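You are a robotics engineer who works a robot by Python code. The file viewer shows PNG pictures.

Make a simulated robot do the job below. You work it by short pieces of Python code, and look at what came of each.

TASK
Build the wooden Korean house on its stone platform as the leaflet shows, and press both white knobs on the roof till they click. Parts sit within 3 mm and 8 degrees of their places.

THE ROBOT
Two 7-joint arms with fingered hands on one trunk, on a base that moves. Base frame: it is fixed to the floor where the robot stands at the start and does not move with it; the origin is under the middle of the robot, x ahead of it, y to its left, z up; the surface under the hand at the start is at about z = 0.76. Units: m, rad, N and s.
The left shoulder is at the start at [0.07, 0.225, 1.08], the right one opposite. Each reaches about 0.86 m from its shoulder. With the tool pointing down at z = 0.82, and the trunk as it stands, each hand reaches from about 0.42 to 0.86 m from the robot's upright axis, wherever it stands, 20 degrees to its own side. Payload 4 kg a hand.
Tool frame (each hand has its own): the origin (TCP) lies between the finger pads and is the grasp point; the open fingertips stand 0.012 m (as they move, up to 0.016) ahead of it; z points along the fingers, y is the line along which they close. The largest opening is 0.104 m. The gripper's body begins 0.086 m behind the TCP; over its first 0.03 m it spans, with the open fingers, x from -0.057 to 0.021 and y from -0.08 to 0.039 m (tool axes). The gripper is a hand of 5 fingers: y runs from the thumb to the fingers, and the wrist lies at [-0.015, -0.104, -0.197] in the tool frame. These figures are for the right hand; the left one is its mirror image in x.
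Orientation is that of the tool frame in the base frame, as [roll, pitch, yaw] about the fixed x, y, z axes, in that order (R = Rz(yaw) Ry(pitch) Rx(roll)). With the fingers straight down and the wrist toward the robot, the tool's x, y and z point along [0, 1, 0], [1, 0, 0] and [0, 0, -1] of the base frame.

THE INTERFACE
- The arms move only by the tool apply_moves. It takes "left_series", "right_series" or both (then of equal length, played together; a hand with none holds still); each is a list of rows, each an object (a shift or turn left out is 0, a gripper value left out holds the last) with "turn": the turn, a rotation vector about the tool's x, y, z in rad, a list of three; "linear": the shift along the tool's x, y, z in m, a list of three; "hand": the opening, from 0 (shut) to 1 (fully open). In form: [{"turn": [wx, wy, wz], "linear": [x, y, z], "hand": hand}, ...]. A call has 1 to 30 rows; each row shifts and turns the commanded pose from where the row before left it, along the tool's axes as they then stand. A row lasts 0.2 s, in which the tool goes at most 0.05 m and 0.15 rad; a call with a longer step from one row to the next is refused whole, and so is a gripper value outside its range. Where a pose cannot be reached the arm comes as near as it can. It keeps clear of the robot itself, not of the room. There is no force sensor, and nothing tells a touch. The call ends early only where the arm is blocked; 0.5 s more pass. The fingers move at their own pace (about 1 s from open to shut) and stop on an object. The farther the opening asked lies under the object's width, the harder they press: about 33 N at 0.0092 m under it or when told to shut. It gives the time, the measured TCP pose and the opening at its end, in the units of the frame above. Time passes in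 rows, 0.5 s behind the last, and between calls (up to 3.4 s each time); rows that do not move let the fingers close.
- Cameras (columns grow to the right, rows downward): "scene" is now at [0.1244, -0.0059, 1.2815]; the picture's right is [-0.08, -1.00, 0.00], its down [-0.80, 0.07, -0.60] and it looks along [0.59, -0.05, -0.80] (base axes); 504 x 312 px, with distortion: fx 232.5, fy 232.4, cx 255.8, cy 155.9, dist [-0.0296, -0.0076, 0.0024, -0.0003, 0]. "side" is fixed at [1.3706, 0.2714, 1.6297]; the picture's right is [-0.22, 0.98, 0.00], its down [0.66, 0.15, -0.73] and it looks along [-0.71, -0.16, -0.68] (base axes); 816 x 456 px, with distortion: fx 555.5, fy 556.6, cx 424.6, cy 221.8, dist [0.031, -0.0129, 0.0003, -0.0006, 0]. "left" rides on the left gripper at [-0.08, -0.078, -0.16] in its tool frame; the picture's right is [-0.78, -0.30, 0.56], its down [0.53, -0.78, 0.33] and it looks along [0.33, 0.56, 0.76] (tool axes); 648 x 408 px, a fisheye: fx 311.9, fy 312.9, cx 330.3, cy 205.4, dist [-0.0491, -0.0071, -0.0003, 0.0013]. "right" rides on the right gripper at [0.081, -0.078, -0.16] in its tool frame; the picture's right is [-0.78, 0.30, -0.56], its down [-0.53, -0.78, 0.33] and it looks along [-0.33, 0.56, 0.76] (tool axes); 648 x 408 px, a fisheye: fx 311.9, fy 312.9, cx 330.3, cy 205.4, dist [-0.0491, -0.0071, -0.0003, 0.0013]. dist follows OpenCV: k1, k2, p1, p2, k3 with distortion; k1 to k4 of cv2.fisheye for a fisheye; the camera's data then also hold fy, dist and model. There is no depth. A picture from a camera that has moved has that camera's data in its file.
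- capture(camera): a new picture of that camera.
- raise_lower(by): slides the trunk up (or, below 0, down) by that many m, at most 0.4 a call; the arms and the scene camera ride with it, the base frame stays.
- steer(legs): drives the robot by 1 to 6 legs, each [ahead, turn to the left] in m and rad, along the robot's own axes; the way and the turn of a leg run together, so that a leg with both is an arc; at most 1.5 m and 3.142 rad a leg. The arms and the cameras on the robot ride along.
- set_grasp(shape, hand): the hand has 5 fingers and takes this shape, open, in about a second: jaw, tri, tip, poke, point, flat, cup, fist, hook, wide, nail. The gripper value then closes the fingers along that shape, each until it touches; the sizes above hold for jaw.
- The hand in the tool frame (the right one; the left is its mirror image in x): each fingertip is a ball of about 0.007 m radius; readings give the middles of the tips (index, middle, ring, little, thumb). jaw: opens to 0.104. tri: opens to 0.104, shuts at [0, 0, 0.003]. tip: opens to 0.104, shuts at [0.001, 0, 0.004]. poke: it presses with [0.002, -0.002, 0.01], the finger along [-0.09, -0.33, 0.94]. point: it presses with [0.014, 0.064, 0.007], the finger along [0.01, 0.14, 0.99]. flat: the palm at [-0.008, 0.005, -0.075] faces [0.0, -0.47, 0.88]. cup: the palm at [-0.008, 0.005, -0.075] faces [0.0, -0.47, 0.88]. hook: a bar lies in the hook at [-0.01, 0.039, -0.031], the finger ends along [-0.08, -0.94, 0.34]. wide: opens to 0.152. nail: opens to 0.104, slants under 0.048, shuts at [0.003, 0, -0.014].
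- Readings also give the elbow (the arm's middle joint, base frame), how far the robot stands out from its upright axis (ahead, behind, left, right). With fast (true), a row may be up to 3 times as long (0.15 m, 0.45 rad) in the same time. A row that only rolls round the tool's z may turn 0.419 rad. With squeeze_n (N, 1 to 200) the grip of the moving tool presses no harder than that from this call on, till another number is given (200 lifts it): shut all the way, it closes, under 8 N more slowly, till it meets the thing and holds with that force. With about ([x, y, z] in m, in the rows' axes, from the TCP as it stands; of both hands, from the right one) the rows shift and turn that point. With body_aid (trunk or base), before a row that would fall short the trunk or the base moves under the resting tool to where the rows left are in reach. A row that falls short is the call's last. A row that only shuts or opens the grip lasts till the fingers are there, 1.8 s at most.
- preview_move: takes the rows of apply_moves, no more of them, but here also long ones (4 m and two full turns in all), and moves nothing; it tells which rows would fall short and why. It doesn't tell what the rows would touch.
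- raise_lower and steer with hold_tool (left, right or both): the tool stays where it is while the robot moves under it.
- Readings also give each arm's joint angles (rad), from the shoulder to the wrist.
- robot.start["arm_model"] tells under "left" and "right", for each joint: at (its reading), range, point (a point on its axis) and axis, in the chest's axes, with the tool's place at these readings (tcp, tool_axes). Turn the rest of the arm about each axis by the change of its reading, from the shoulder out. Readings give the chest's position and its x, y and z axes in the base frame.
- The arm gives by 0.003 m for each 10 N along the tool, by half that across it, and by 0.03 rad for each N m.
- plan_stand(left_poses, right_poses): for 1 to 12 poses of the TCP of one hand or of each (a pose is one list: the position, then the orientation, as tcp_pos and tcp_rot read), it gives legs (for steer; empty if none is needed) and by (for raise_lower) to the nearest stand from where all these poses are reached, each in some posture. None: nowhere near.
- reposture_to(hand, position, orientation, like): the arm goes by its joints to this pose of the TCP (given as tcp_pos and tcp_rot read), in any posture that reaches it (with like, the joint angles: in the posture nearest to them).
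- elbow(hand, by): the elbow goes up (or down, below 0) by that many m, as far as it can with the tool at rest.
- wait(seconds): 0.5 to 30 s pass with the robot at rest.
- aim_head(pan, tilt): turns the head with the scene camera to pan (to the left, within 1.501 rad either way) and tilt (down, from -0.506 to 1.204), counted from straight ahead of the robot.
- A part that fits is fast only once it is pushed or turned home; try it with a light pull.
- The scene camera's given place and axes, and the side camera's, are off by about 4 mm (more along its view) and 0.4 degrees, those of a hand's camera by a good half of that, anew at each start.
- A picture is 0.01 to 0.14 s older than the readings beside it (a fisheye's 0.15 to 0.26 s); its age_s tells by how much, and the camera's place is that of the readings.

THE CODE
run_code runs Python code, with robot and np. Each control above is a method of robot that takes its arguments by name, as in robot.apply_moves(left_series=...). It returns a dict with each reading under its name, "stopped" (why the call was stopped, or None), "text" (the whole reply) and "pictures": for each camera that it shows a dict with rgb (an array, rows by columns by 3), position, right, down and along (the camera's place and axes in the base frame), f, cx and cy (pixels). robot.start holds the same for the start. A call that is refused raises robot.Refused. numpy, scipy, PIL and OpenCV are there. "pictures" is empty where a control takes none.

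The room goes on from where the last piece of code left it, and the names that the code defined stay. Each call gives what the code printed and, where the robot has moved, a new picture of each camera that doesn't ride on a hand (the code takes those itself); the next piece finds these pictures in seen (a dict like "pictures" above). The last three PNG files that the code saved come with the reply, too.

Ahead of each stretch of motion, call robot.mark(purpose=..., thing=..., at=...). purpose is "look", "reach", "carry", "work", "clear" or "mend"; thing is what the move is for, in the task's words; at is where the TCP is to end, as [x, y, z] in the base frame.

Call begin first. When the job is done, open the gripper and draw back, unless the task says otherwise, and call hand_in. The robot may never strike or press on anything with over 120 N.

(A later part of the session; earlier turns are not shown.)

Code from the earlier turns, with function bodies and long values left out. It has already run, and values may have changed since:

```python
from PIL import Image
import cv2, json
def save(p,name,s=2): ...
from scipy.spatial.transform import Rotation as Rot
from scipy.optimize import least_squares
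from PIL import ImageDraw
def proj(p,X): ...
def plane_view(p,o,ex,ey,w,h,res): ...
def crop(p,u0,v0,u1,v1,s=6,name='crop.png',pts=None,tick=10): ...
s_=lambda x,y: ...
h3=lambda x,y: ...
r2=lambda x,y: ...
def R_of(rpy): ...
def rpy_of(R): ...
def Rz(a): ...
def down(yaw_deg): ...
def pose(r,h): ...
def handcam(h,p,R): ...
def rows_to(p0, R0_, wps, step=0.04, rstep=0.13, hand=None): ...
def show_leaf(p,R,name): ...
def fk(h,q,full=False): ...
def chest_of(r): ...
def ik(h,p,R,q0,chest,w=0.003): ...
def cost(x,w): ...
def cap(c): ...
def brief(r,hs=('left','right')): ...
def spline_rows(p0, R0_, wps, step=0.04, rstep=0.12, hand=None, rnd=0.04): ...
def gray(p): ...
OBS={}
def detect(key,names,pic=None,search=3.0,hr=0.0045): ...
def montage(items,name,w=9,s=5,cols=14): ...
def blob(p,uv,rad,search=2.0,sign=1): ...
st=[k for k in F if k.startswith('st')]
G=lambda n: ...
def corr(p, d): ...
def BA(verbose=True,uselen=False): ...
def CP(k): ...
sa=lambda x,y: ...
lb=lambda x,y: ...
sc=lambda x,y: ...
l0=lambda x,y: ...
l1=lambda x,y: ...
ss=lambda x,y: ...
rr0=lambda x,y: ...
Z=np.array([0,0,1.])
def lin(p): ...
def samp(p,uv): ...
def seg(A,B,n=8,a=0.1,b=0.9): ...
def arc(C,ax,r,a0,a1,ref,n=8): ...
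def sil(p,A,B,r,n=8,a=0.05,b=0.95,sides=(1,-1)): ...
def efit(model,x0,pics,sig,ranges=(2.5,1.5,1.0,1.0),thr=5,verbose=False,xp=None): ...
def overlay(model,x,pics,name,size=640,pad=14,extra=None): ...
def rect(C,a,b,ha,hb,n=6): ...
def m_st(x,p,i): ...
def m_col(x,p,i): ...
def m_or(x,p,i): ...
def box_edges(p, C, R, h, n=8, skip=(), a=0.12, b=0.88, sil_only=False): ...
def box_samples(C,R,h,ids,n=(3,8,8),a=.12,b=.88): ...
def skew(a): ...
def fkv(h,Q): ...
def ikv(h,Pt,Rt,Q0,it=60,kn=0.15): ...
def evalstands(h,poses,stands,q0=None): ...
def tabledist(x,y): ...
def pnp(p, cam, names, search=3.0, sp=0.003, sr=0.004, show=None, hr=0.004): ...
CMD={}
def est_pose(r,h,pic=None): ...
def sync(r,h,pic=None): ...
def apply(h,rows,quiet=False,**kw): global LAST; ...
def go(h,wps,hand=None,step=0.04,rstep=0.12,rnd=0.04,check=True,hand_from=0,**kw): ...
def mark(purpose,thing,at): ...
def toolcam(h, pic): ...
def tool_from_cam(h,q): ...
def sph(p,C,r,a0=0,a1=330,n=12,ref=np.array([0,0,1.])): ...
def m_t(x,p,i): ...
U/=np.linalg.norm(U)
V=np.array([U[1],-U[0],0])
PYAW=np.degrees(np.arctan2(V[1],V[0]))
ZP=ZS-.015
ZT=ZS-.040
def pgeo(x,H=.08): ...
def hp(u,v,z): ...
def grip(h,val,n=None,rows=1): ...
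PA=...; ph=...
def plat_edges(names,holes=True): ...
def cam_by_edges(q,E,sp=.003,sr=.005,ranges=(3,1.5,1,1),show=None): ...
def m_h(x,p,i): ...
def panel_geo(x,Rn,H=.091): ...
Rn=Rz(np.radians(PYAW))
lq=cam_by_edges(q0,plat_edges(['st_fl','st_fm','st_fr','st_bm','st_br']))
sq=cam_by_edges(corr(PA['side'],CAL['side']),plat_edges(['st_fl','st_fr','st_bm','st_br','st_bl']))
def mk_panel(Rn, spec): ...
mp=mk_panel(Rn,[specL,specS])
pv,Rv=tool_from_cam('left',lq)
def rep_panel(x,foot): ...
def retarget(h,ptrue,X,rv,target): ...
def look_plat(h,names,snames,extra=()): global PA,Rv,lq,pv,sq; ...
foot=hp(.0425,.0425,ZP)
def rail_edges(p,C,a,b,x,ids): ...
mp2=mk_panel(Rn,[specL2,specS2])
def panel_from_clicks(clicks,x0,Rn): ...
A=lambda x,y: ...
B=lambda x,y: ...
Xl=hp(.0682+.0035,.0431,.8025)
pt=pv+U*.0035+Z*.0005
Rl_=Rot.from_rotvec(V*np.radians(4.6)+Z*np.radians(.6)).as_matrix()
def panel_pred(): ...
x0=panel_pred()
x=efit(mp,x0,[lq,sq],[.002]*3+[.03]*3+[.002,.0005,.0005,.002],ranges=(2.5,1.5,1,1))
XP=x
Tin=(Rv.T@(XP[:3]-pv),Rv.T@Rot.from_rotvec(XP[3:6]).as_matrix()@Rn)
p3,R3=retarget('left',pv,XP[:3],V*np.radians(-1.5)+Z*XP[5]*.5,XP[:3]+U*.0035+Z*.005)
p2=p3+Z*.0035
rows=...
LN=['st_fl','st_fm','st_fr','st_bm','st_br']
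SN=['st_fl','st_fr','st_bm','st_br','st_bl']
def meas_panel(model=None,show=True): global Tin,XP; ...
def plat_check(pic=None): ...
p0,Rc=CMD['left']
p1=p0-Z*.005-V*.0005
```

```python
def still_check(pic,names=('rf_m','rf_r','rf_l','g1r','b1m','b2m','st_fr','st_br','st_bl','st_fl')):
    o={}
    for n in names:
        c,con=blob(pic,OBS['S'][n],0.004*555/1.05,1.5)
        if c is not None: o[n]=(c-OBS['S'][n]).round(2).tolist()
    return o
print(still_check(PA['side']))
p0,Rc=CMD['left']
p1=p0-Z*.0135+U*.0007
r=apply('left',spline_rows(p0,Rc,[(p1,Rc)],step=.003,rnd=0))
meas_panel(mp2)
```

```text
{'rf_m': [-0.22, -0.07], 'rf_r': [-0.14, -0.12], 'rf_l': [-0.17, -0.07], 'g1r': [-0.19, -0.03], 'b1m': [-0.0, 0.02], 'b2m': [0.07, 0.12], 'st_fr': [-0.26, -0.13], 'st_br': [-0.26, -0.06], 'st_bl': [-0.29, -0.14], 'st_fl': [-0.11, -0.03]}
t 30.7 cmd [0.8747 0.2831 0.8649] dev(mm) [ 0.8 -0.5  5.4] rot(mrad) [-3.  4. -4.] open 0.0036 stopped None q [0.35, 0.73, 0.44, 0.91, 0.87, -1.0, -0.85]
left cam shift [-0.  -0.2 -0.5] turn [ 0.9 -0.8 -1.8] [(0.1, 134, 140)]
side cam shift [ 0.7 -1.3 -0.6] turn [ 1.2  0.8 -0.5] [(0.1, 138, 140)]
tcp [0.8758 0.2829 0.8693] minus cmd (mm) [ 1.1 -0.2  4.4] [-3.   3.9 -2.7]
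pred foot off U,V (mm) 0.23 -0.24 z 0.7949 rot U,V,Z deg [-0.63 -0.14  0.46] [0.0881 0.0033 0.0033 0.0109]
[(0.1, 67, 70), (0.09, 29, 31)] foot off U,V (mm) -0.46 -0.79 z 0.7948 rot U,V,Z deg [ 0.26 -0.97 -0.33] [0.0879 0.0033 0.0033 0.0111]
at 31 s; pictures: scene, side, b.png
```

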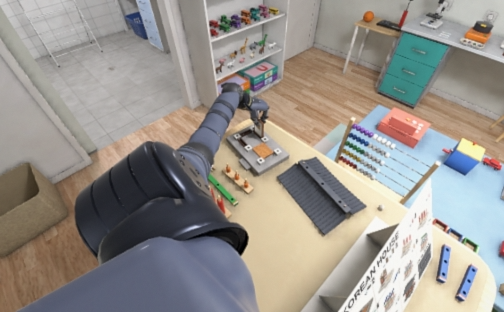

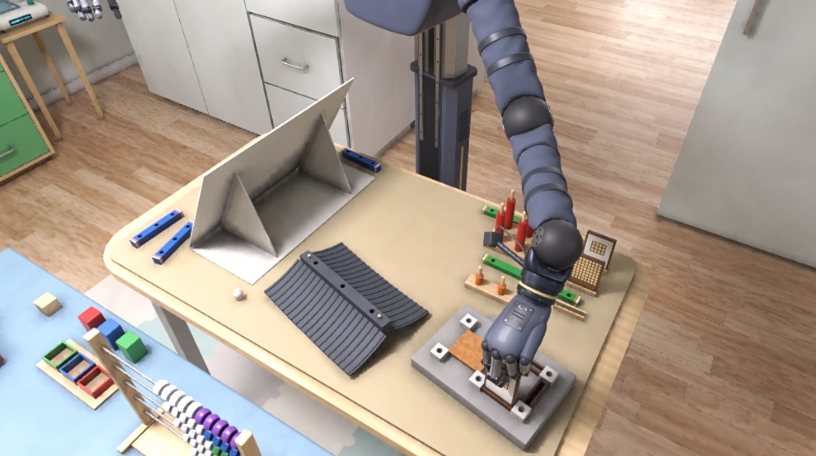

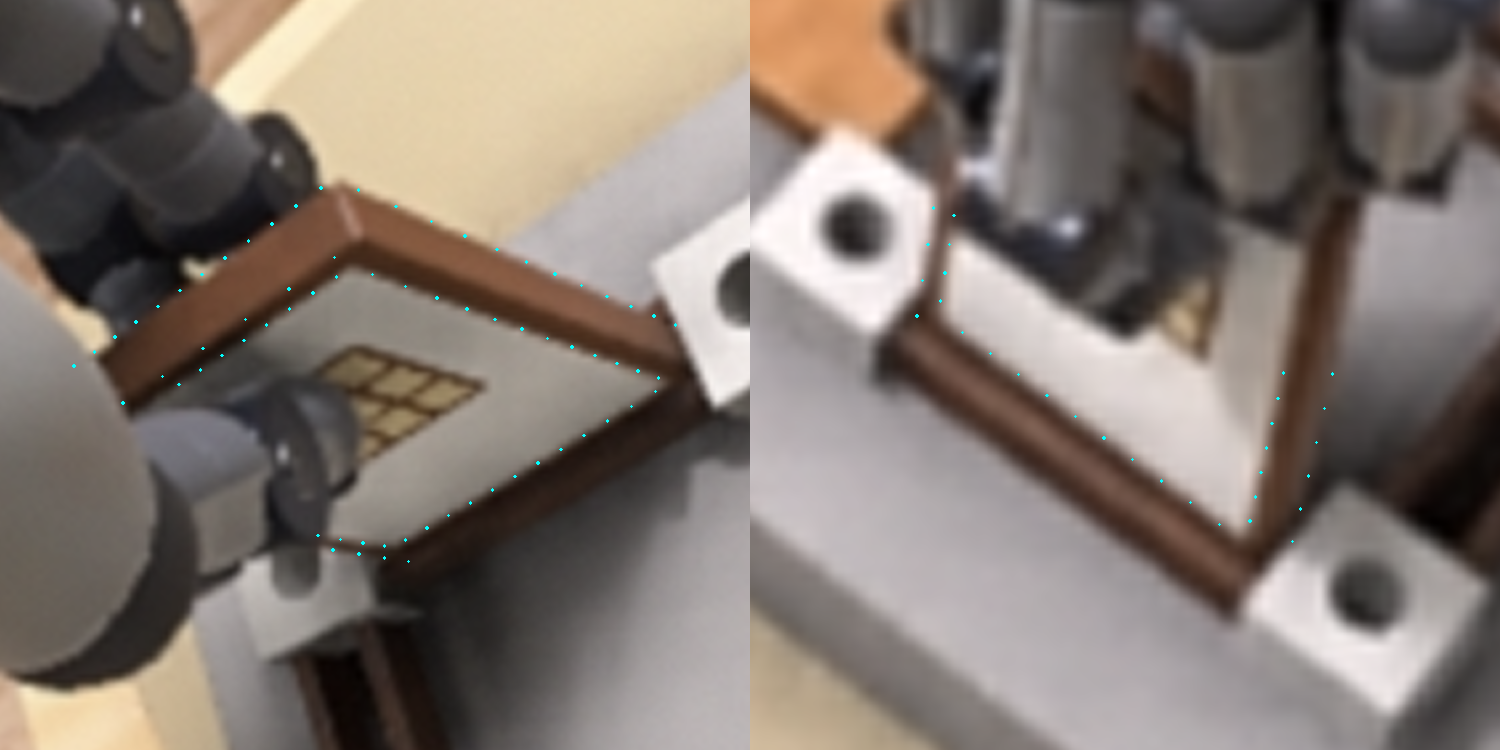

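```python
def tilt_x(R,deg): return R@Rot.from_euler('x',deg,degrees=True).as_matrix()
mark('clear','window wall panel',CMD['left'][0]+Z*.04)
p0,Rc=CMD['left']
r=apply('left',[{'linear':[0,0,-.001],'hand':0.25},{'hand':0.25}])
Rg=tilt_x(down(-18.9),-4.5)
print((Rg[:,2]).round(3),Rc[:,2].round(3))
pgD=np.array([.5811,.4203,.8485])+Rg[:,1]*.0025
mark('reach','door panel',pgD)
p0,Rc=CMD['left']
r=go('left',[(p0+Z*.05,Rc),(pgD+Z*.07,Rg),(pgD+Z*.03,Rg)],step=.04,rnd=.02)
def look_pnp(h,names,**kw):
    global PA,lq,pv,Rv
    PA={c:cap(c) for c in[h,'side']}
    lq,d,ob=pnp(PA[h],h,names,search=4,sp=.001,sr=.003,**kw);print(pnp.info)
    pv,Rv=tool_from_cam(h,lq);print('tcp',pv.round(4),'minus cmd (mm)',((pv-CMD[h][0])*1000).round(1),(Rot.from_matrix(Rv@CMD[h][1].T).as_rotvec()*1000).round(1))
look_pnp('left',G('g1')+['st_fl','st_fm','st_fr','st_br'])
save(PA['left'],'a.png');crop(PA['side'],420,200,640,450,s=5,name='b.png',tick=20)
```

```text
t 31.7 cmd [0.8746 0.283  0.8659] dev(mm) [ 0.4 -0.2  2.6] rot(mrad) [-2.  6. -2.] open 0.0240 stopped None q [0.35, 0.73, 0.44, 0.91, 0.87, -1.0, -0.85]
[ 0.074 -0.025 -0.997] [ 0.117  0.061 -0.991]
t 34.7 cmd [0.5835 0.4195 0.8787] dev(mm) [-1.3 -0.9  1.3] rot(mrad) [-5. -3.  4.] open 0.0270 stopped None q [-0.48, 0.37, 1.25, 1.64, 1.15, -1.31, -0.89]
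left n=7/7 rms 0.06 shift(mm) [ 1.3  1.  -0.2] turn(mrad) [ 2.4 -0.8 -2.3] bad []
tcp [0.5833 0.419  0.8788] minus cmd (mm) [-0.2 -0.5  0.1] [-2.8 -2.3  2.6]
at 35 s; pictures: scene, side, a.png, b.png
```

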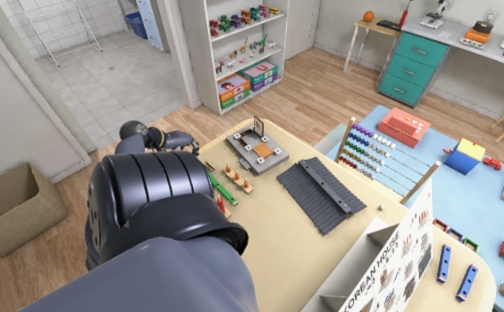

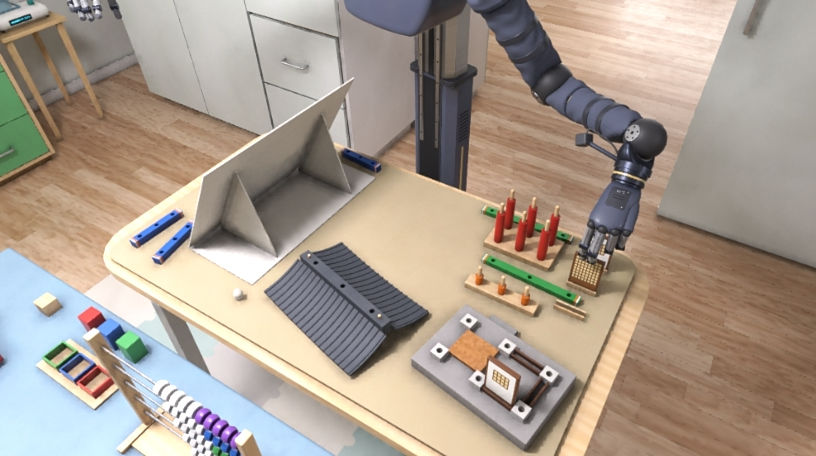

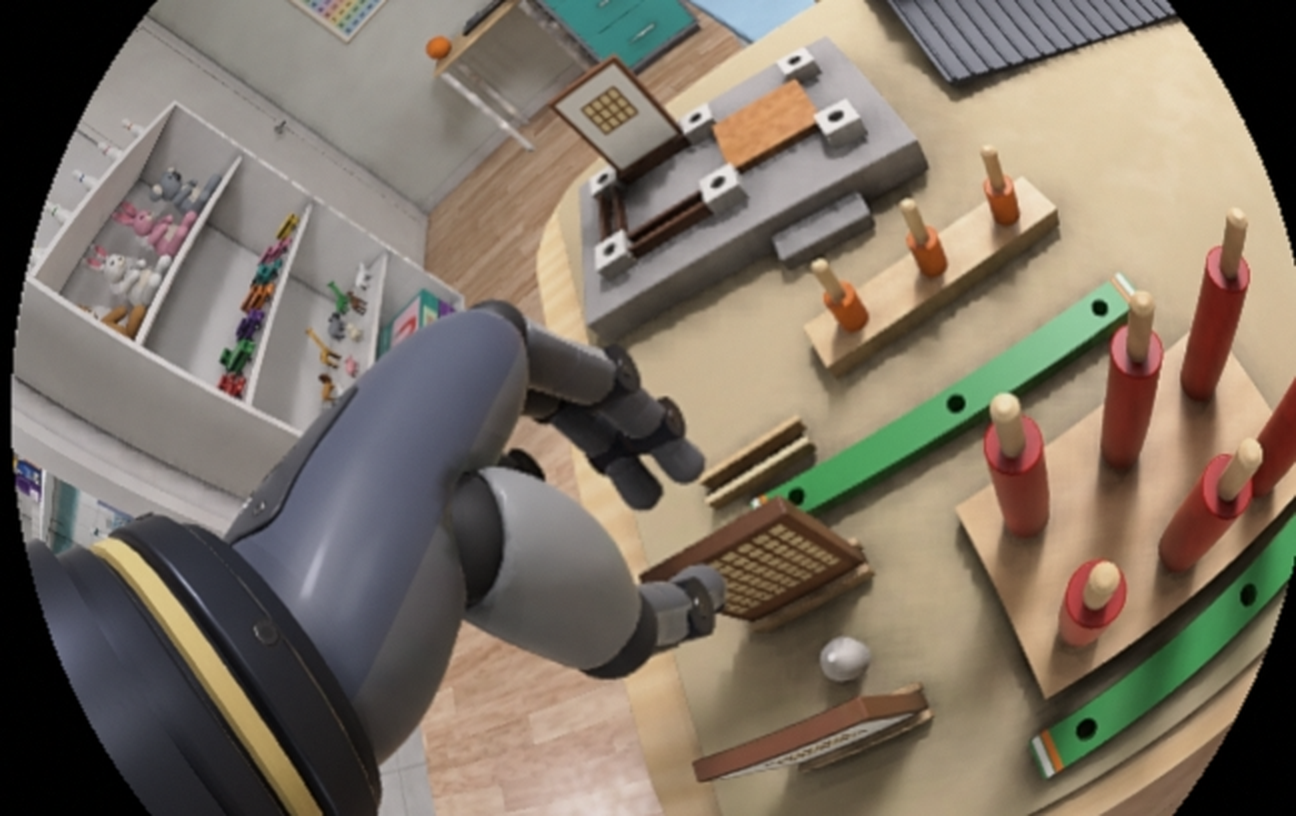

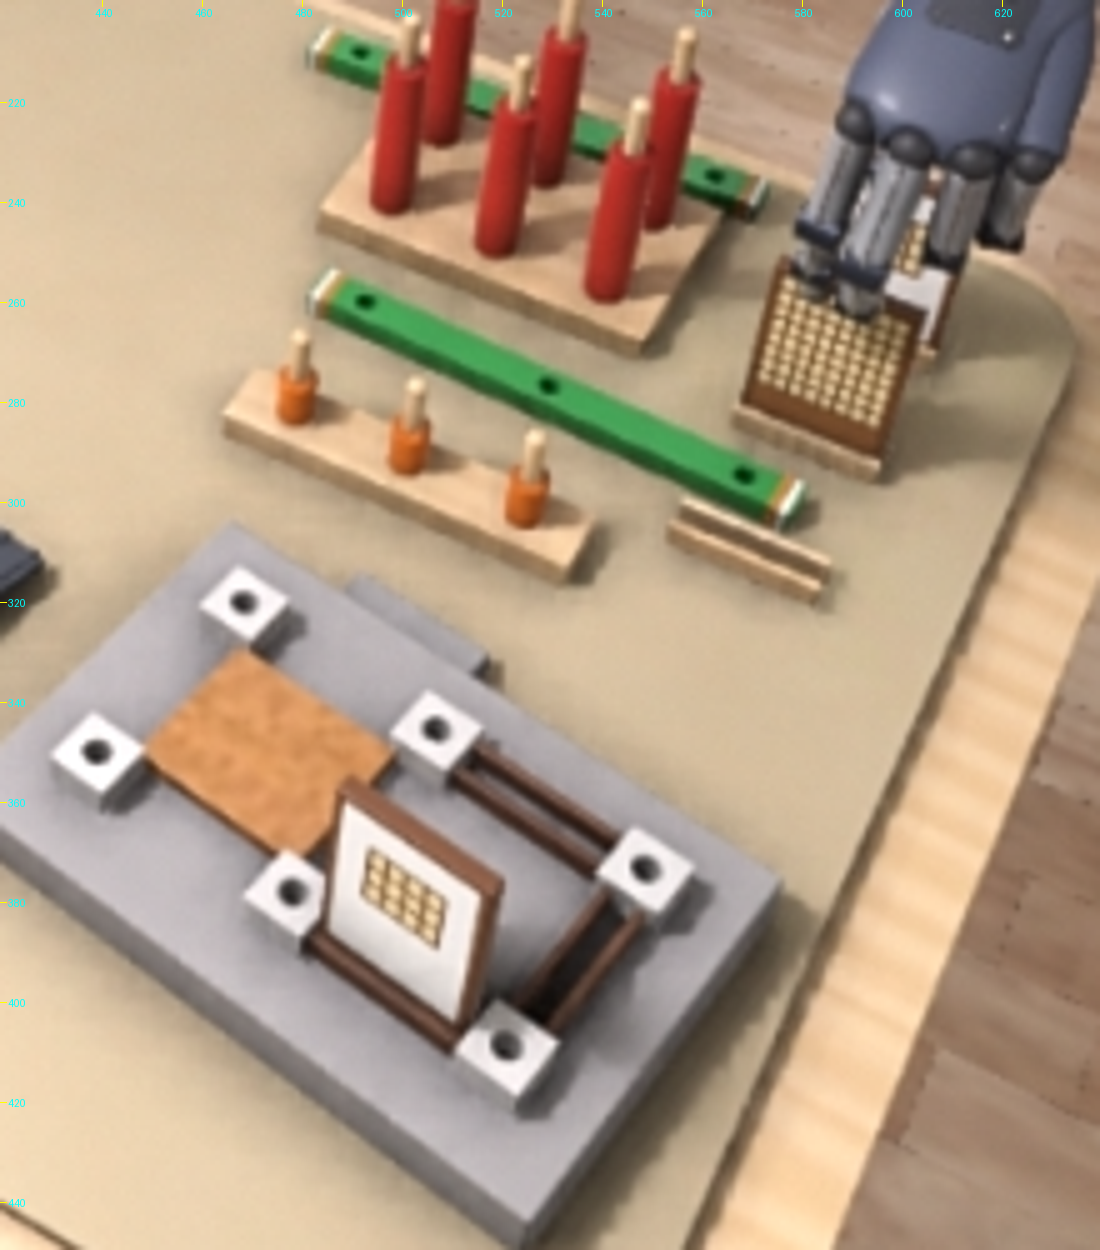

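```python
L4c=lq;S4=PA['side']
pg=pgD-(pv-CMD['left'][0])
r=go('left',[(pg,Rg)],step=0.015,check=False)
r=grip('left',0.0)
assert 0.002<r['left_opening']<0.011
foot=hp(.0425,-.0425,ZP);Rp=tilt_x(down(PYAW),-4.5)
ph=foot*[1,1,0]+Z*(.8485+.819-ZT-.002)+V*.0025-np.array([.0008,-.0004,0])
mark('carry','door panel',ph-Z*.027)
rows=spline_rows(*CMD['left'],[(pg+Z*.016,Rg)],step=.008,rnd=0)
rows+=spline_rows(pg+Z*.016,Rg,[(pg+Z*.07+Rg[:,1]*.01,Rg),(ph+Z*.03,Rp),(ph+Z*.012,Rp)],step=.035,rnd=.02)+spline_rows(ph+Z*.012,Rp,[(ph,Rp)],step=.006,rnd=0)
t=robot.preview_move(left_series=rows)['text'];assert 'every row is in reach' in t,t
r=apply('left',rows)
LN=['st_fm','st_fr','st_bm','st_br'];SN=['st_fl','st_fr','st_bm','st_br','st_bl']
look_plat('left',LN,SN)
save(PA['left'],'a.png');crop(PA['side'],470,290,590,430,s=8,name='c.png')
x0=np.r_[foot*[1,1,0]+Z*.821,0,0,0,.0885,.0035,.0035,.011]
overlay(mp,x0,[lq,sq],'b.png',size=750)
```

```text
t 35.6 cmd [0.5836 0.42   0.8486] dev(mm) [0.9 0.7 2.3] rot(mrad) [-4. -1.  1.] open 0.0270 stopped None q [-0.46, 0.35, 1.22, 1.57, 1.14, -1.26, -0.96]
t 36.9 cmd [0.5836 0.42   0.8486] dev(mm) [0.7 0.5 2.7] rot(mrad) [-3. -2.  3.] open 0.0013 stopped None q [-0.46, 0.35, 1.22, 1.57, 1.14, -1.26, -0.95]
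  tips [[-0.0091, 0.0076, 0.0034], [0.0092, 0.008, 0.0036], [0.0242, -0.0073, -0.056], [0.0364, -0.0076, -0.0625], [0.0003, -0.0123, 0.0033]]
Traceback (most recent call last):
  File "code38", line 6, in <module>
    assert 0.002<r['left_opening']<0.011
           ^^^^^^^^^^^^^^^^^^^^^^^^^^^^^
AssertionError
at 37 s; pictures: scene, side
```

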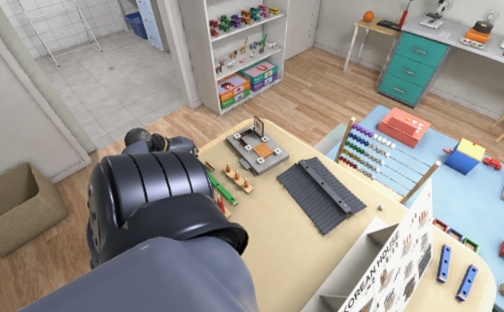

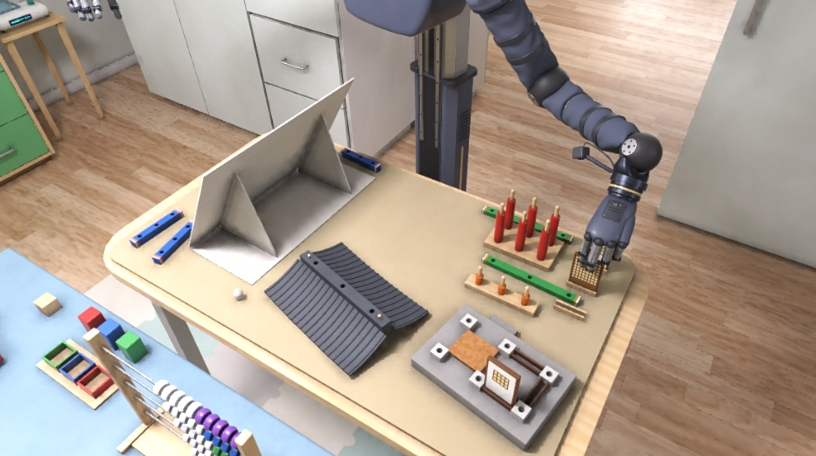

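```python
pp=cap('left');crop(pp,250,150,480,380,s=4,name='c.png')
print(robot.capture(camera='left').keys())
```

```text
dict_keys(['stopped', 'text', 'taken', 'pictures'])
at 40 s; pictures: c.png
```

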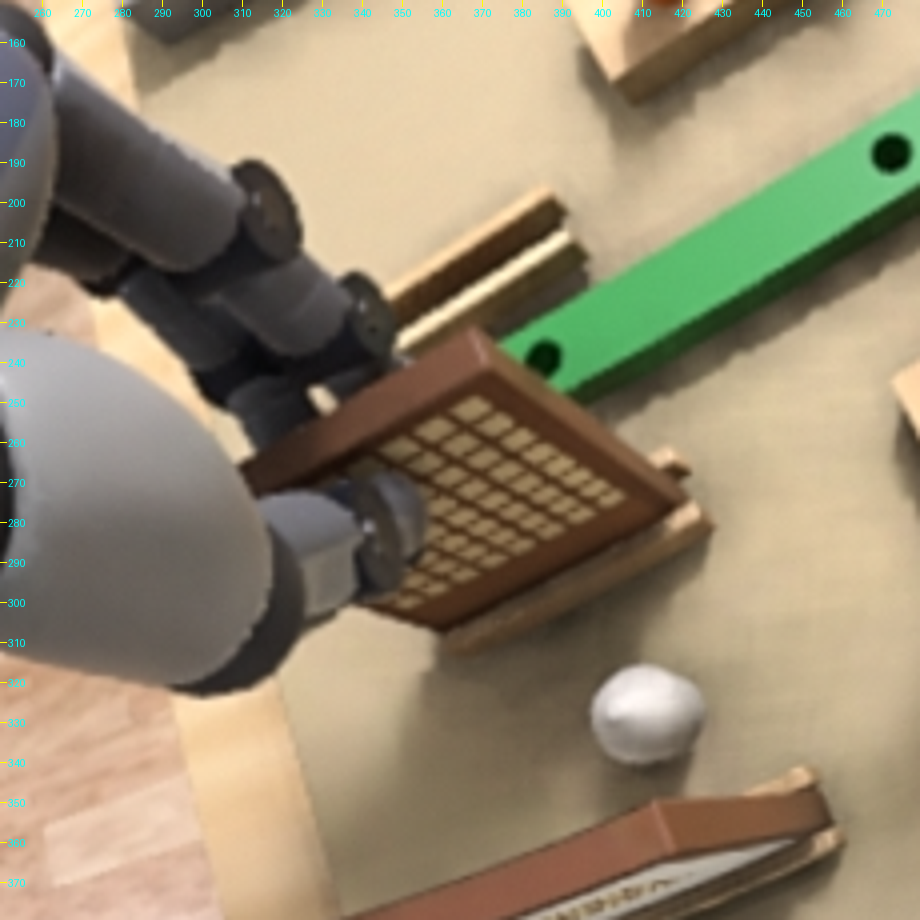

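```python
foot=hp(.0425,-.0425,ZP);Rp=tilt_x(down(PYAW),-4.5)
ph=foot*[1,1,0]+Z*(.8485+.819-ZT-.002)+V*.0025-np.array([.0008,-.0004,0])
mark('carry','door panel',ph-Z*.027)
rows=spline_rows(*CMD['left'],[(pg+Z*.016,Rg)],step=.008,rnd=0)
rows+=spline_rows(pg+Z*.016,Rg,[(pg+Z*.07+Rg[:,1]*.01,Rg),(ph+Z*.03,Rp),(ph+Z*.012,Rp)],step=.035,rnd=.02)+spline_rows(ph+Z*.012,Rp,[(ph,Rp)],step=.006,rnd=0)
t=robot.preview_move(left_series=rows)['text'];assert 'every row is in reach' in t,t
r=apply('left',rows);print(r['left_fingertips'])
LN=['st_fm','st_fr','st_bm','st_br'];SN=['st_fl','st_fr','st_bm','st_br','st_bl']
look_plat('left',LN,SN)
save(PA['left'],'a.png');crop(PA['side'],470,290,590,430,s=8,name='c.png')
x0=np.r_[foot*[1,1,0]+Z*.821,0,0,0,.0885,.0035,.0035,.011]
overlay(mp,x0,[lq,sq],'b.png',size=750)
```

```text
t 43.3 cmd [0.8022 0.3249 0.8986] dev(mm) [0.2 0.5 1.6] rot(mrad) [-3.  6.  2.] open 0.0021 stopped None q [0.05, 0.76, 0.68, 1.18, 1.04, -1.2, -0.79]
[[-0.0086, 0.007, 0.0052], [0.0092, 0.008, 0.0036], [0.025, -0.0042, -0.0658], [0.0367, -0.0063, -0.071], [0.0008, -0.0098, 0.0023]]
left cam shift [-0.3  0.1  2.3] turn [ 1.8 -3.6 -0.1] [(0.1, 112, 112)]
side cam shift [ 0.5 -1.3 -1.1] turn [ 1.2  0.9 -0.5] [(0.1, 139, 140)]
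tcp [0.8021 0.325  0.9032] minus cmd (mm) [-0.1  0.   4.7] [-3.1  3.2 -1.4]
at 43 s; pictures: scene, side, a.png, c.png, b.png
```

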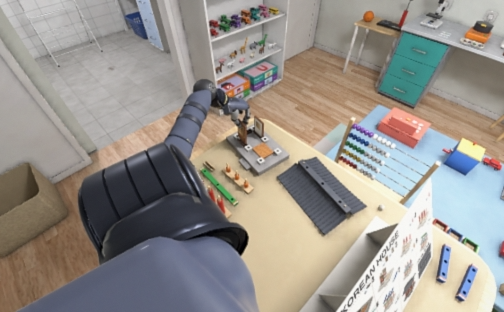

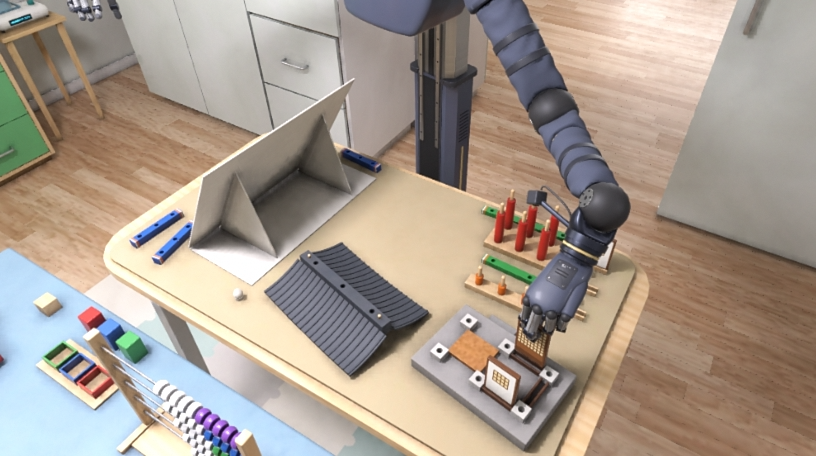

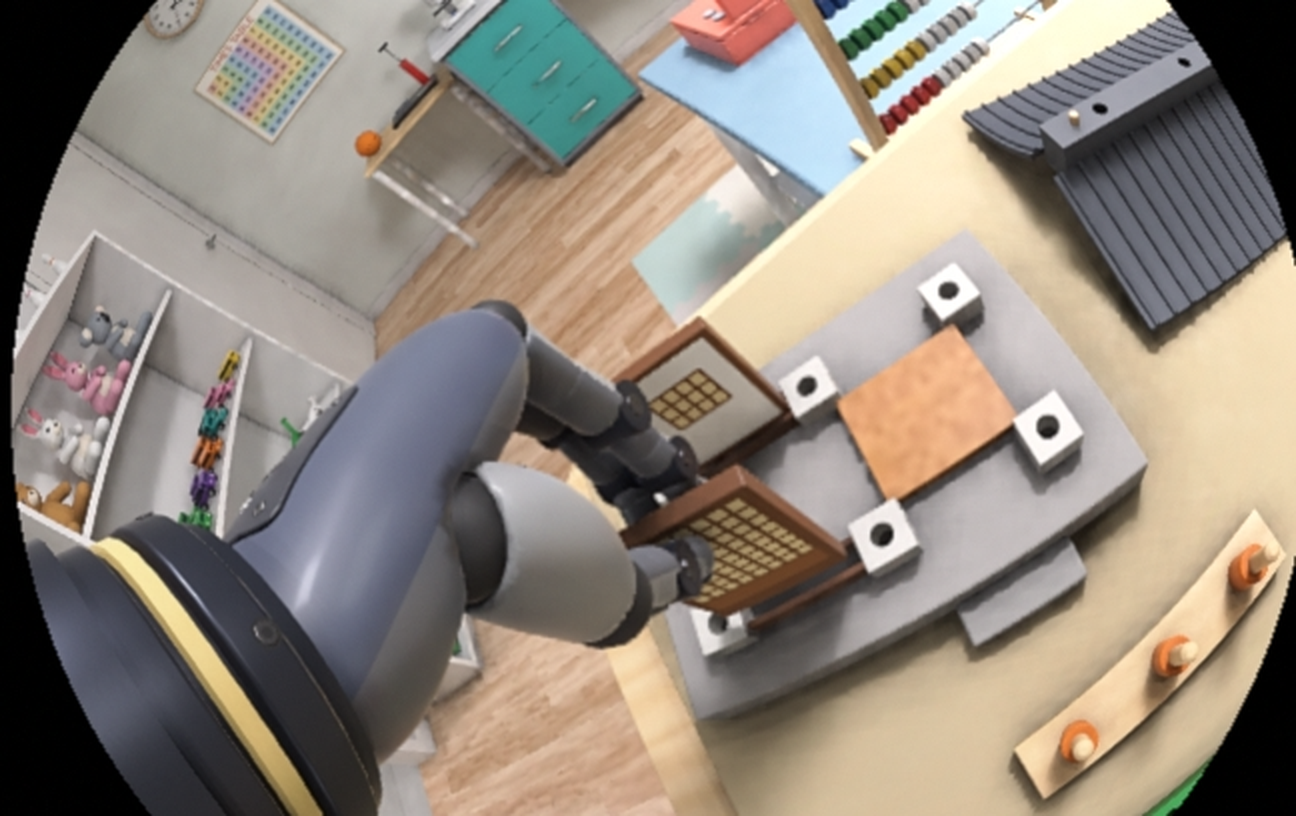

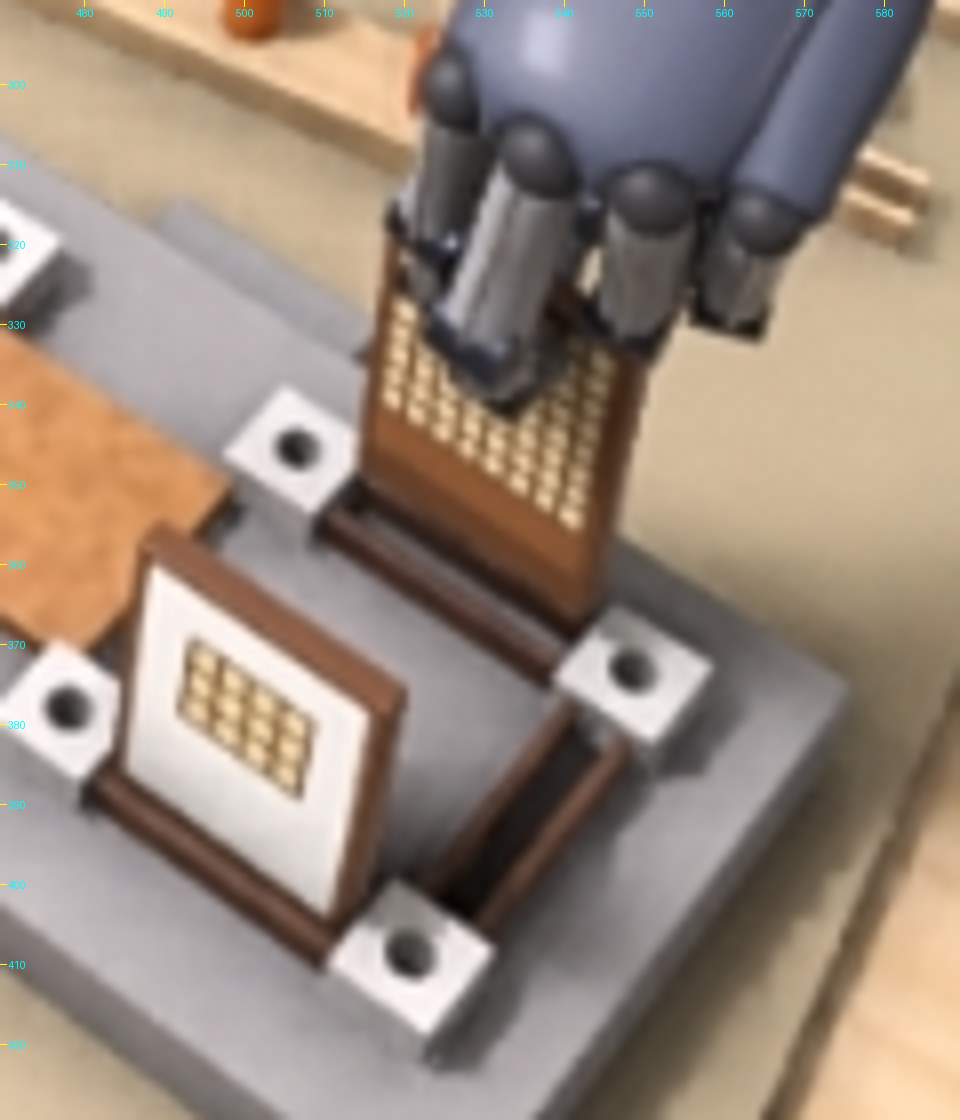

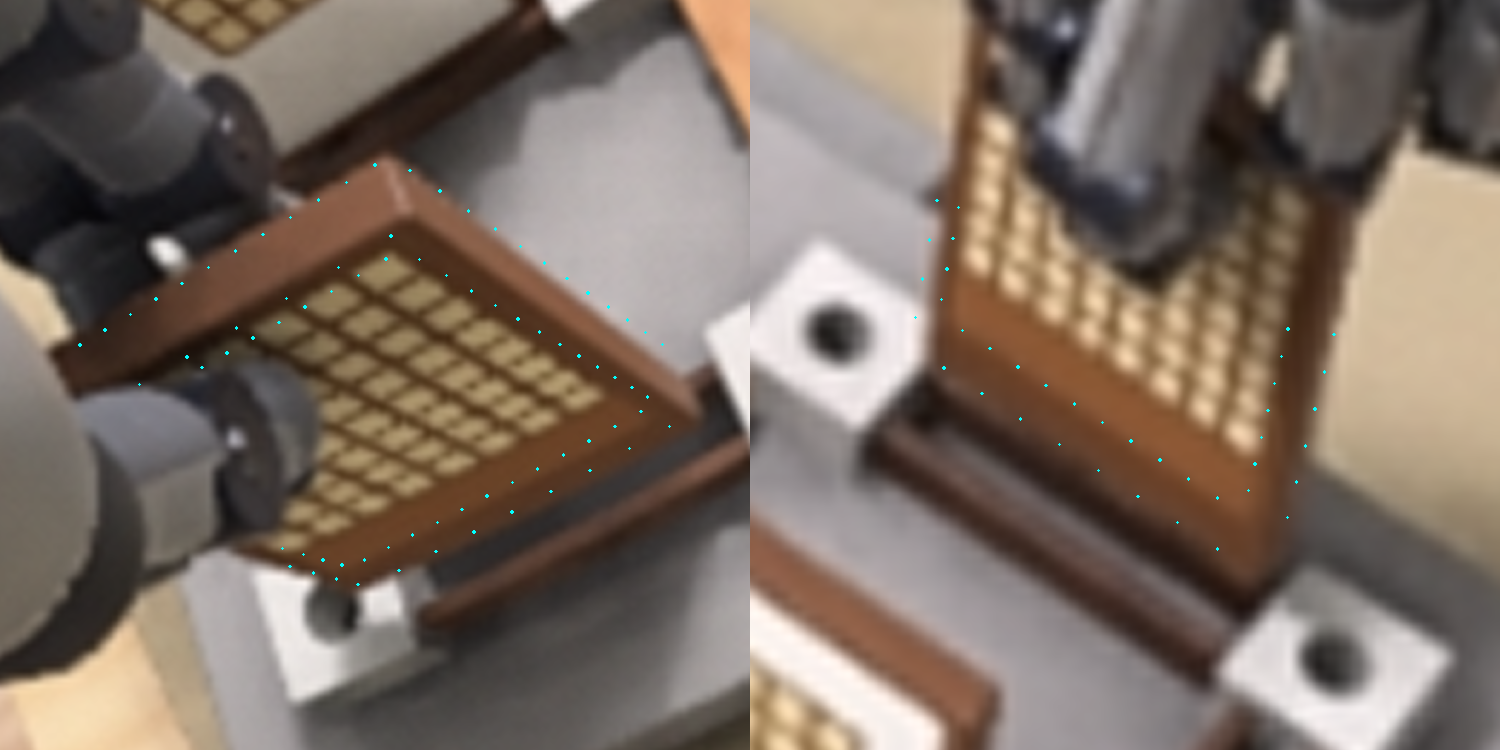

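```python
specLd=[((1,1,1),.03,.7,12),((1,-1,1),.05,.6,6),((2,1,-1),.1,.95,12),((2,-1,1),.03,.25,6),((1,-1,-1),.08,.92,12)]
specSd=[((2,-1,1),.08,.7,10),((2,1,-1),.08,.7,10),((1,1,-1),.1,.9,10)]
md=mk_panel(Rn,[specLd,specSd])
x0=np.r_[foot*[1,1,0]+Z*.821-V*.0015+U*.0005,U*.02,.0883,.0035,.0035,.011]
x=efit(md,x0,[lq,sq],[.003]*3+[.03]*3+[.0005,.0002,.0002,.0005],ranges=(2.5,1.5,1,1));print(efit.rms,efit.sd.round(4));rep_panel(x,foot);XP=x
overlay(md,x,[lq,sq],'b.png',size=750)
C,R,h=panel_geo(x,Rn)
ims=[Image.fromarray(plane_view(p,C+R@[f*.004,.035,.05],-R[:,1],-R[:,2],700,1000,.0001)) for p,f in[(lq,-1),(sq,1)]]
M=Image.new('RGB',(1400,1000))
for i,im in enumerate(ims):
    d=ImageDraw.Draw(im);d.rectangle([60,500-h[2]*1e4,640,500+h[2]*1e4],outline='cyan');d.line([(350,0),(350,1000)],fill='cyan');M.paste(im,(700*i,0))
M.save('c.png')
```

```text
[(0.19, 47, 48), (0.29, 27, 30)] [0.0002 0.0001 0.0003 0.0024 0.0048 0.0046 0.0005 0.0002 0.0002 0.0005]
foot off U,V (mm) 2.25 -0.28 z 0.8175 rot U,V,Z deg [ 2.77  0.5  -1.43] [0.0883 0.0035 0.0035 0.011 ]
at 43 s; pictures: b.png, c.png
```

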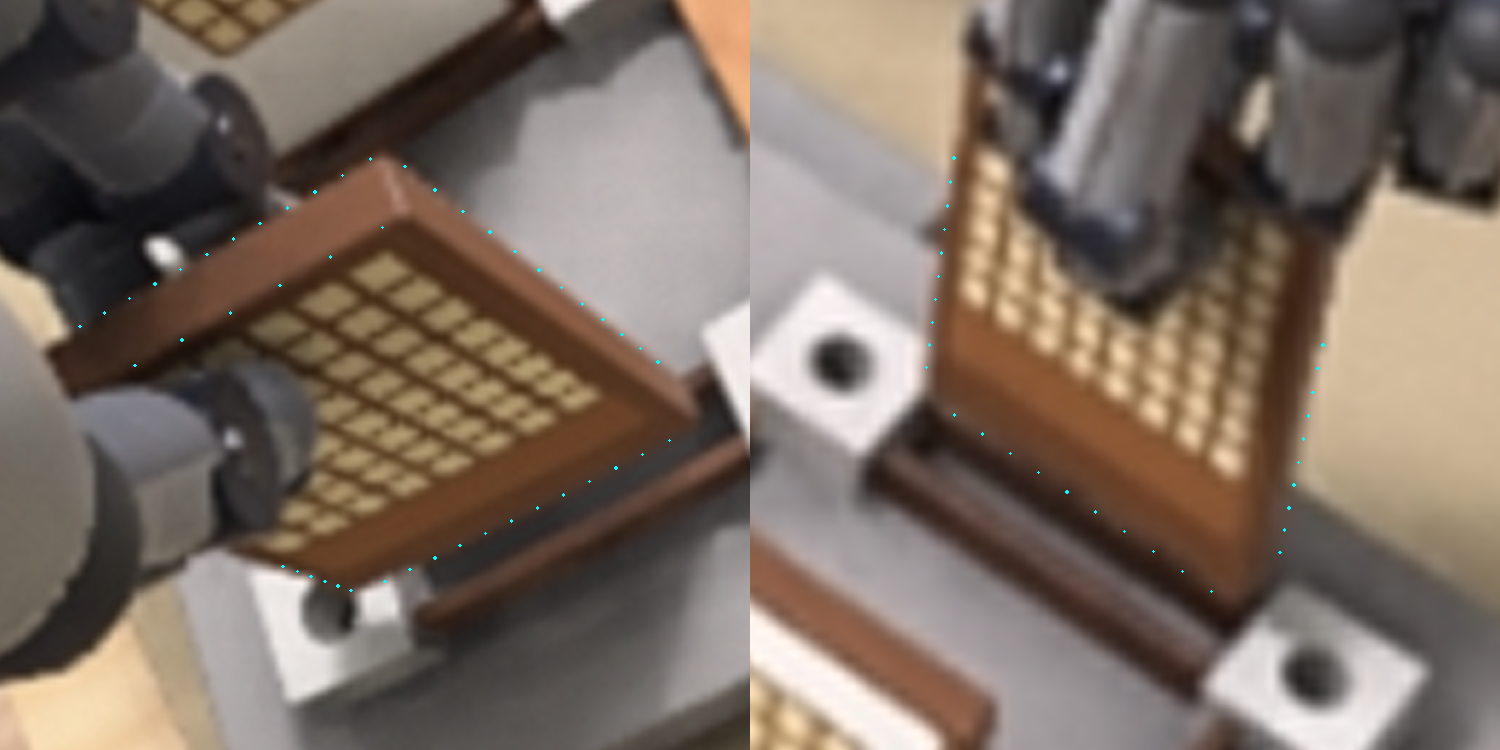

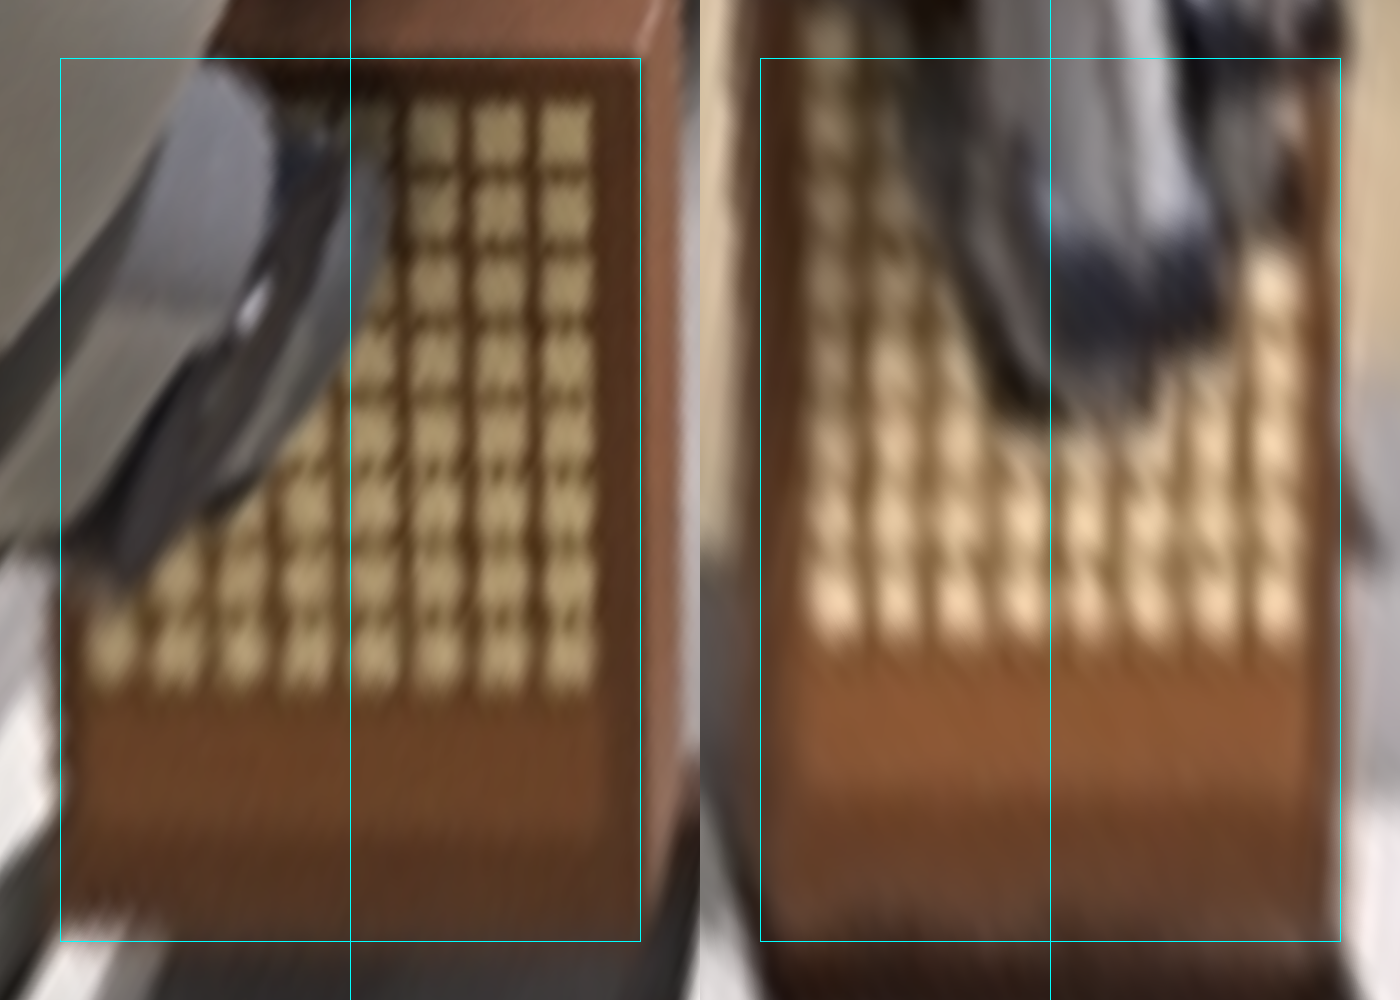

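```python
def cells(p,x,face,init):
    C,R,h=panel_geo(x,Rn);o0=C+R@[face*.004,.035,.05]
    g=cv2.GaussianBlur(plane_view(p,o0,-R[:,1],-R[:,2],700,1000,.0001).astype(np.float32)[...,1],(0,0),11);out=[]
    for (ci,ri),(u,v) in init.items():
        u,v=int(u),int(v);w=g[v-22:v+23,u-22:u+23];j,i=np.unravel_index(w.argmax(),w.shape)
        if min(i,j)==0 or max(i,j)==44: continue
        out.append((p,proj(p,o0-R[:,1]*(u-22+i)*1e-4-R[:,2]*(v-22+j)*1e-4),face,ci,ri))
    return out
iL={(c,r_):(111+c*65.3,655-r_*75) for r_ in range(8) for c in range(8) if c>=[0,1,3,4,5,5,5,5][r_]}
iS={(c,r_):(134+c*63,603-r_*80) for r_ in range(3) for c in range(8) if r_<2 or c in(0,1,2,6,7)}
cl=cells(lq,XP,-1,iL)+cells(sq,XP,1,iS);print(len(cl),len(iL),len(iS))
def fit_cells(cl,x0,model,pics):
    def res(y,raw=False):
        x=np.r_[y[:6],x0[6:]];C,R,h=panel_geo(x,Rn)
        e=np.array([proj(p,C+R@np.array([f*.004,(3.5-c)*y[6],-h[2]+y[7]+r_*y[8]]))-uv for p,uv,f,c,r_ in cl])
        if raw: return e
        o=[(e/.2).ravel()]
        for i,p in enumerate(pics):
            q,n,w=M_[i];ee=((proj(p,model(x,p,i)[:,:3])-q)*n).sum(1)/.3;o.append(w*ee/np.sqrt(np.sqrt(1+ee*ee/1.5)))
        return np.concatenate(o)
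    M_=efit.M;s=least_squares(res,np.r_[x0[:6],.0064,.03,.0076],x_scale=.001)
    print('cell rms',np.sqrt((res(s.x,True)**2).mean()).round(2),s.x[6:].round(5),np.sqrt(np.diag(np.linalg.inv(s.jac.T@s.jac))).round(4));return np.r_[s.x[:6],x0[6:]]
md2=mk_panel(Rn,[specLd,specSd[:2]])
x=XP.copy()
for it in range(2):
    efit(md2,x,[lq,sq],[1e-6]*10,ranges=(1.2,));x=fit_cells(cl,x,md2,[lq,sq]);rep_panel(x,foot)
XP=x;overlay(md,x,[lq,sq],'b.png',size=750)
print('top centre in tool',Rv.T@(panel_geo(x,Rn)[0]+panel_geo(x,Rn)[1][:,2]*.044-pv))
```

```text
57 36 21
cell rms 0.2 [0.00638 0.02911 0.00741] [0.0001 0.0001 0.0002 0.0013 0.0024 0.002  0.     0.0002 0.    ]
foot off U,V (mm) 1.64 -1.35 z 0.8209 rot U,V,Z deg [ 2.14  0.58 -1.96] [0.0883 0.0035 0.0035 0.011 ]
cell rms 0.2 [0.00638 0.02914 0.00741] [0.0001 0.0001 0.0002 0.0013 0.0025 0.002  0.     0.0002 0.    ]
foot off U,V (mm) 1.63 -1.36 z 0.8209 rot U,V,Z deg [ 2.16  0.58 -1.93] [0.0883 0.0035 0.0035 0.011 ]
top centre in tool [ 0.00070009  0.00085791 -0.00571634]
at 43 s; pictures: b.png
```

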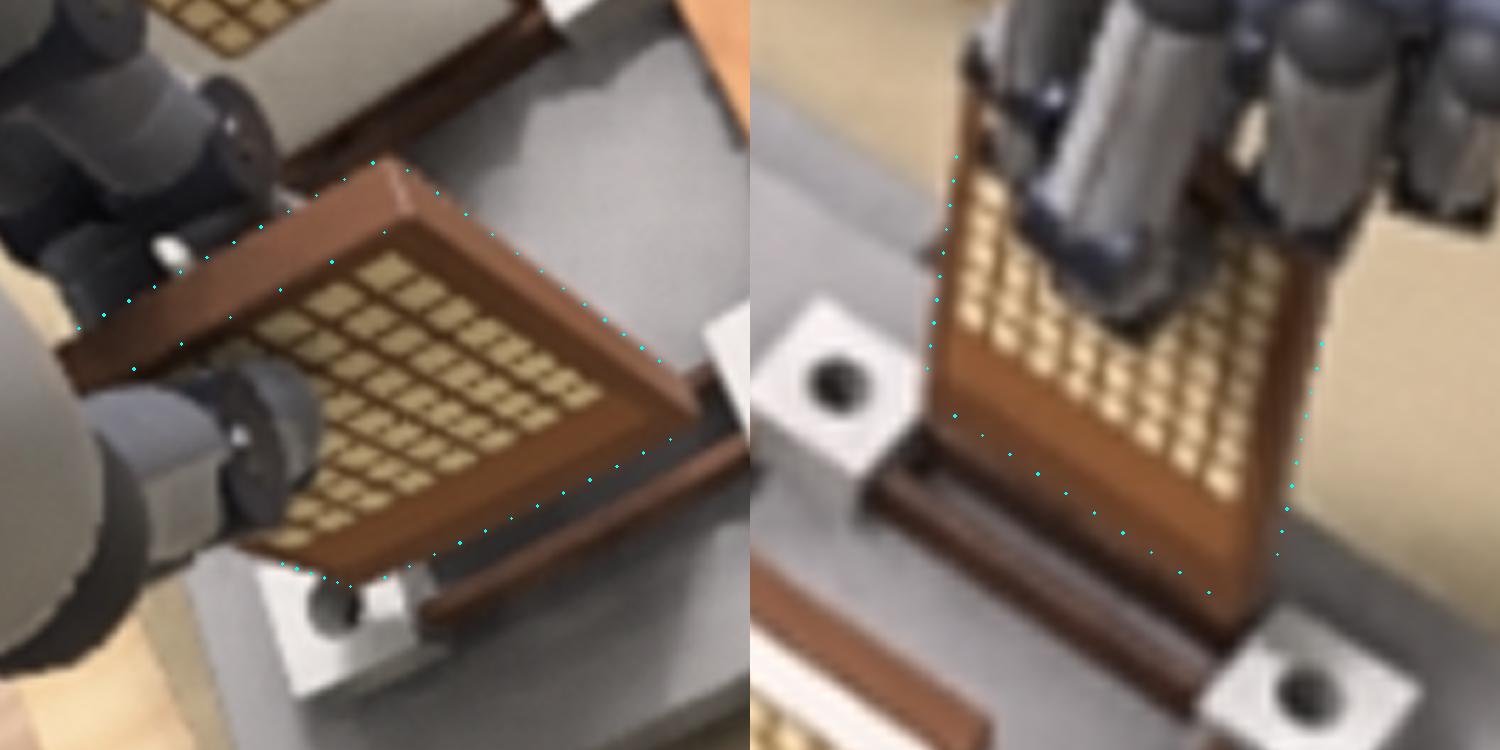

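```python
def correct_and_descend(h,X,rv,target,drop,step=.0035):
    p0,Rc=CMD[h];p2,R2_=retarget(h,pv,X,rv,target);p1=p2+Z*drop
    rows=spline_rows(p0,Rc,[(p1,R2_)],step=.003,rstep=.03,rnd=0)+spline_rows(p1,R2_,[(p2,R2_)],step=step,rnd=0)
    return apply(h,rows)
Tin=(Rv.T@(XP[:3]-pv),Rv.T@Rot.from_rotvec(XP[3:6]).as_matrix()@Rn)
r=correct_and_descend('left',XP[:3],XP[3:6],foot*[1,1,0]+Z*.811,.0095)
def meas_door():
    global XP,Tin
    look_plat('left',LN,SN);x=panel_pred();print('pred',end=' ');rep_panel(x,foot)
    pos=lambda c,r_:(350-(3.5-c)*63.8,500+441.5-291.4-74.1*r_)
    for it in range(2):
        cl=cells(lq,x,-1,{k:pos(*k) for k in iL})+cells(sq,x,1,{k:pos(*k) for k in iS})
        efit(md2,x,[lq,sq],[1e-6]*10,ranges=(1.5,));x=fit_cells(cl,x,md2,[lq,sq]);print(len(cl),end=' ');rep_panel(x,foot)
    XP=x;Tin=(Rv.T@(XP[:3]-pv),Rv.T@Rot.from_rotvec(XP[3:6]).as_matrix()@Rn);overlay(md,x,[lq,sq],'b.png',size=750)
meas_door()
```

```text
t 44.6 cmd [0.8003 0.3251 0.8887] dev(mm) [ 0.1 -0.3  1.9] rot(mrad) [ 3.  4. -3.] open 0.0021 stopped None q [0.02, 0.72, 0.71, 1.19, 1.04, -1.15, -0.8]
left cam shift [ 1.1 -0.1  2.5] turn [ 0.6 -1.  -1.3] [(0.1, 112, 112)]
side cam shift [ 0.5 -1.5 -1.1] turn [ 1.3  0.9 -0.5] [(0.1, 139, 140)]
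tcp [0.8011 0.3252 0.8919] minus cmd (mm) [0.8 0.1 3.2] [ 2.8  3.  -2.9]
pred foot off U,V (mm) 0.91 0.46 z 0.8095 rot U,V,Z deg [ 0.16  0.31 -0.08] [0.0883 0.0035 0.0035 0.011 ]
cell rms 0.24 [0.00637 0.02973 0.00733] [0.0001 0.0001 0.0003 0.0013 0.0035 0.0022 0.     0.0003 0.    ]
48 foot off U,V (mm) 0.2 -0.3 z 0.8106 rot U,V,Z deg [ 0.2   0.18 -0.2 ] [0.0883 0.0035 0.0035 0.011 ]
cell rms 0.26 [0.00633 0.02956 0.00737] [0.0001 0.0001 0.0002 0.0012 0.0031 0.002  0.     0.0002 0.    ]
57 foot off U,V (mm) 0.18 -0.25 z 0.8109 rot U,V,Z deg [ 0.06  0.35 -0.25] [0.0883 0.0035 0.0035 0.011 ]
at 45 s; pictures: scene, side, b.png
```

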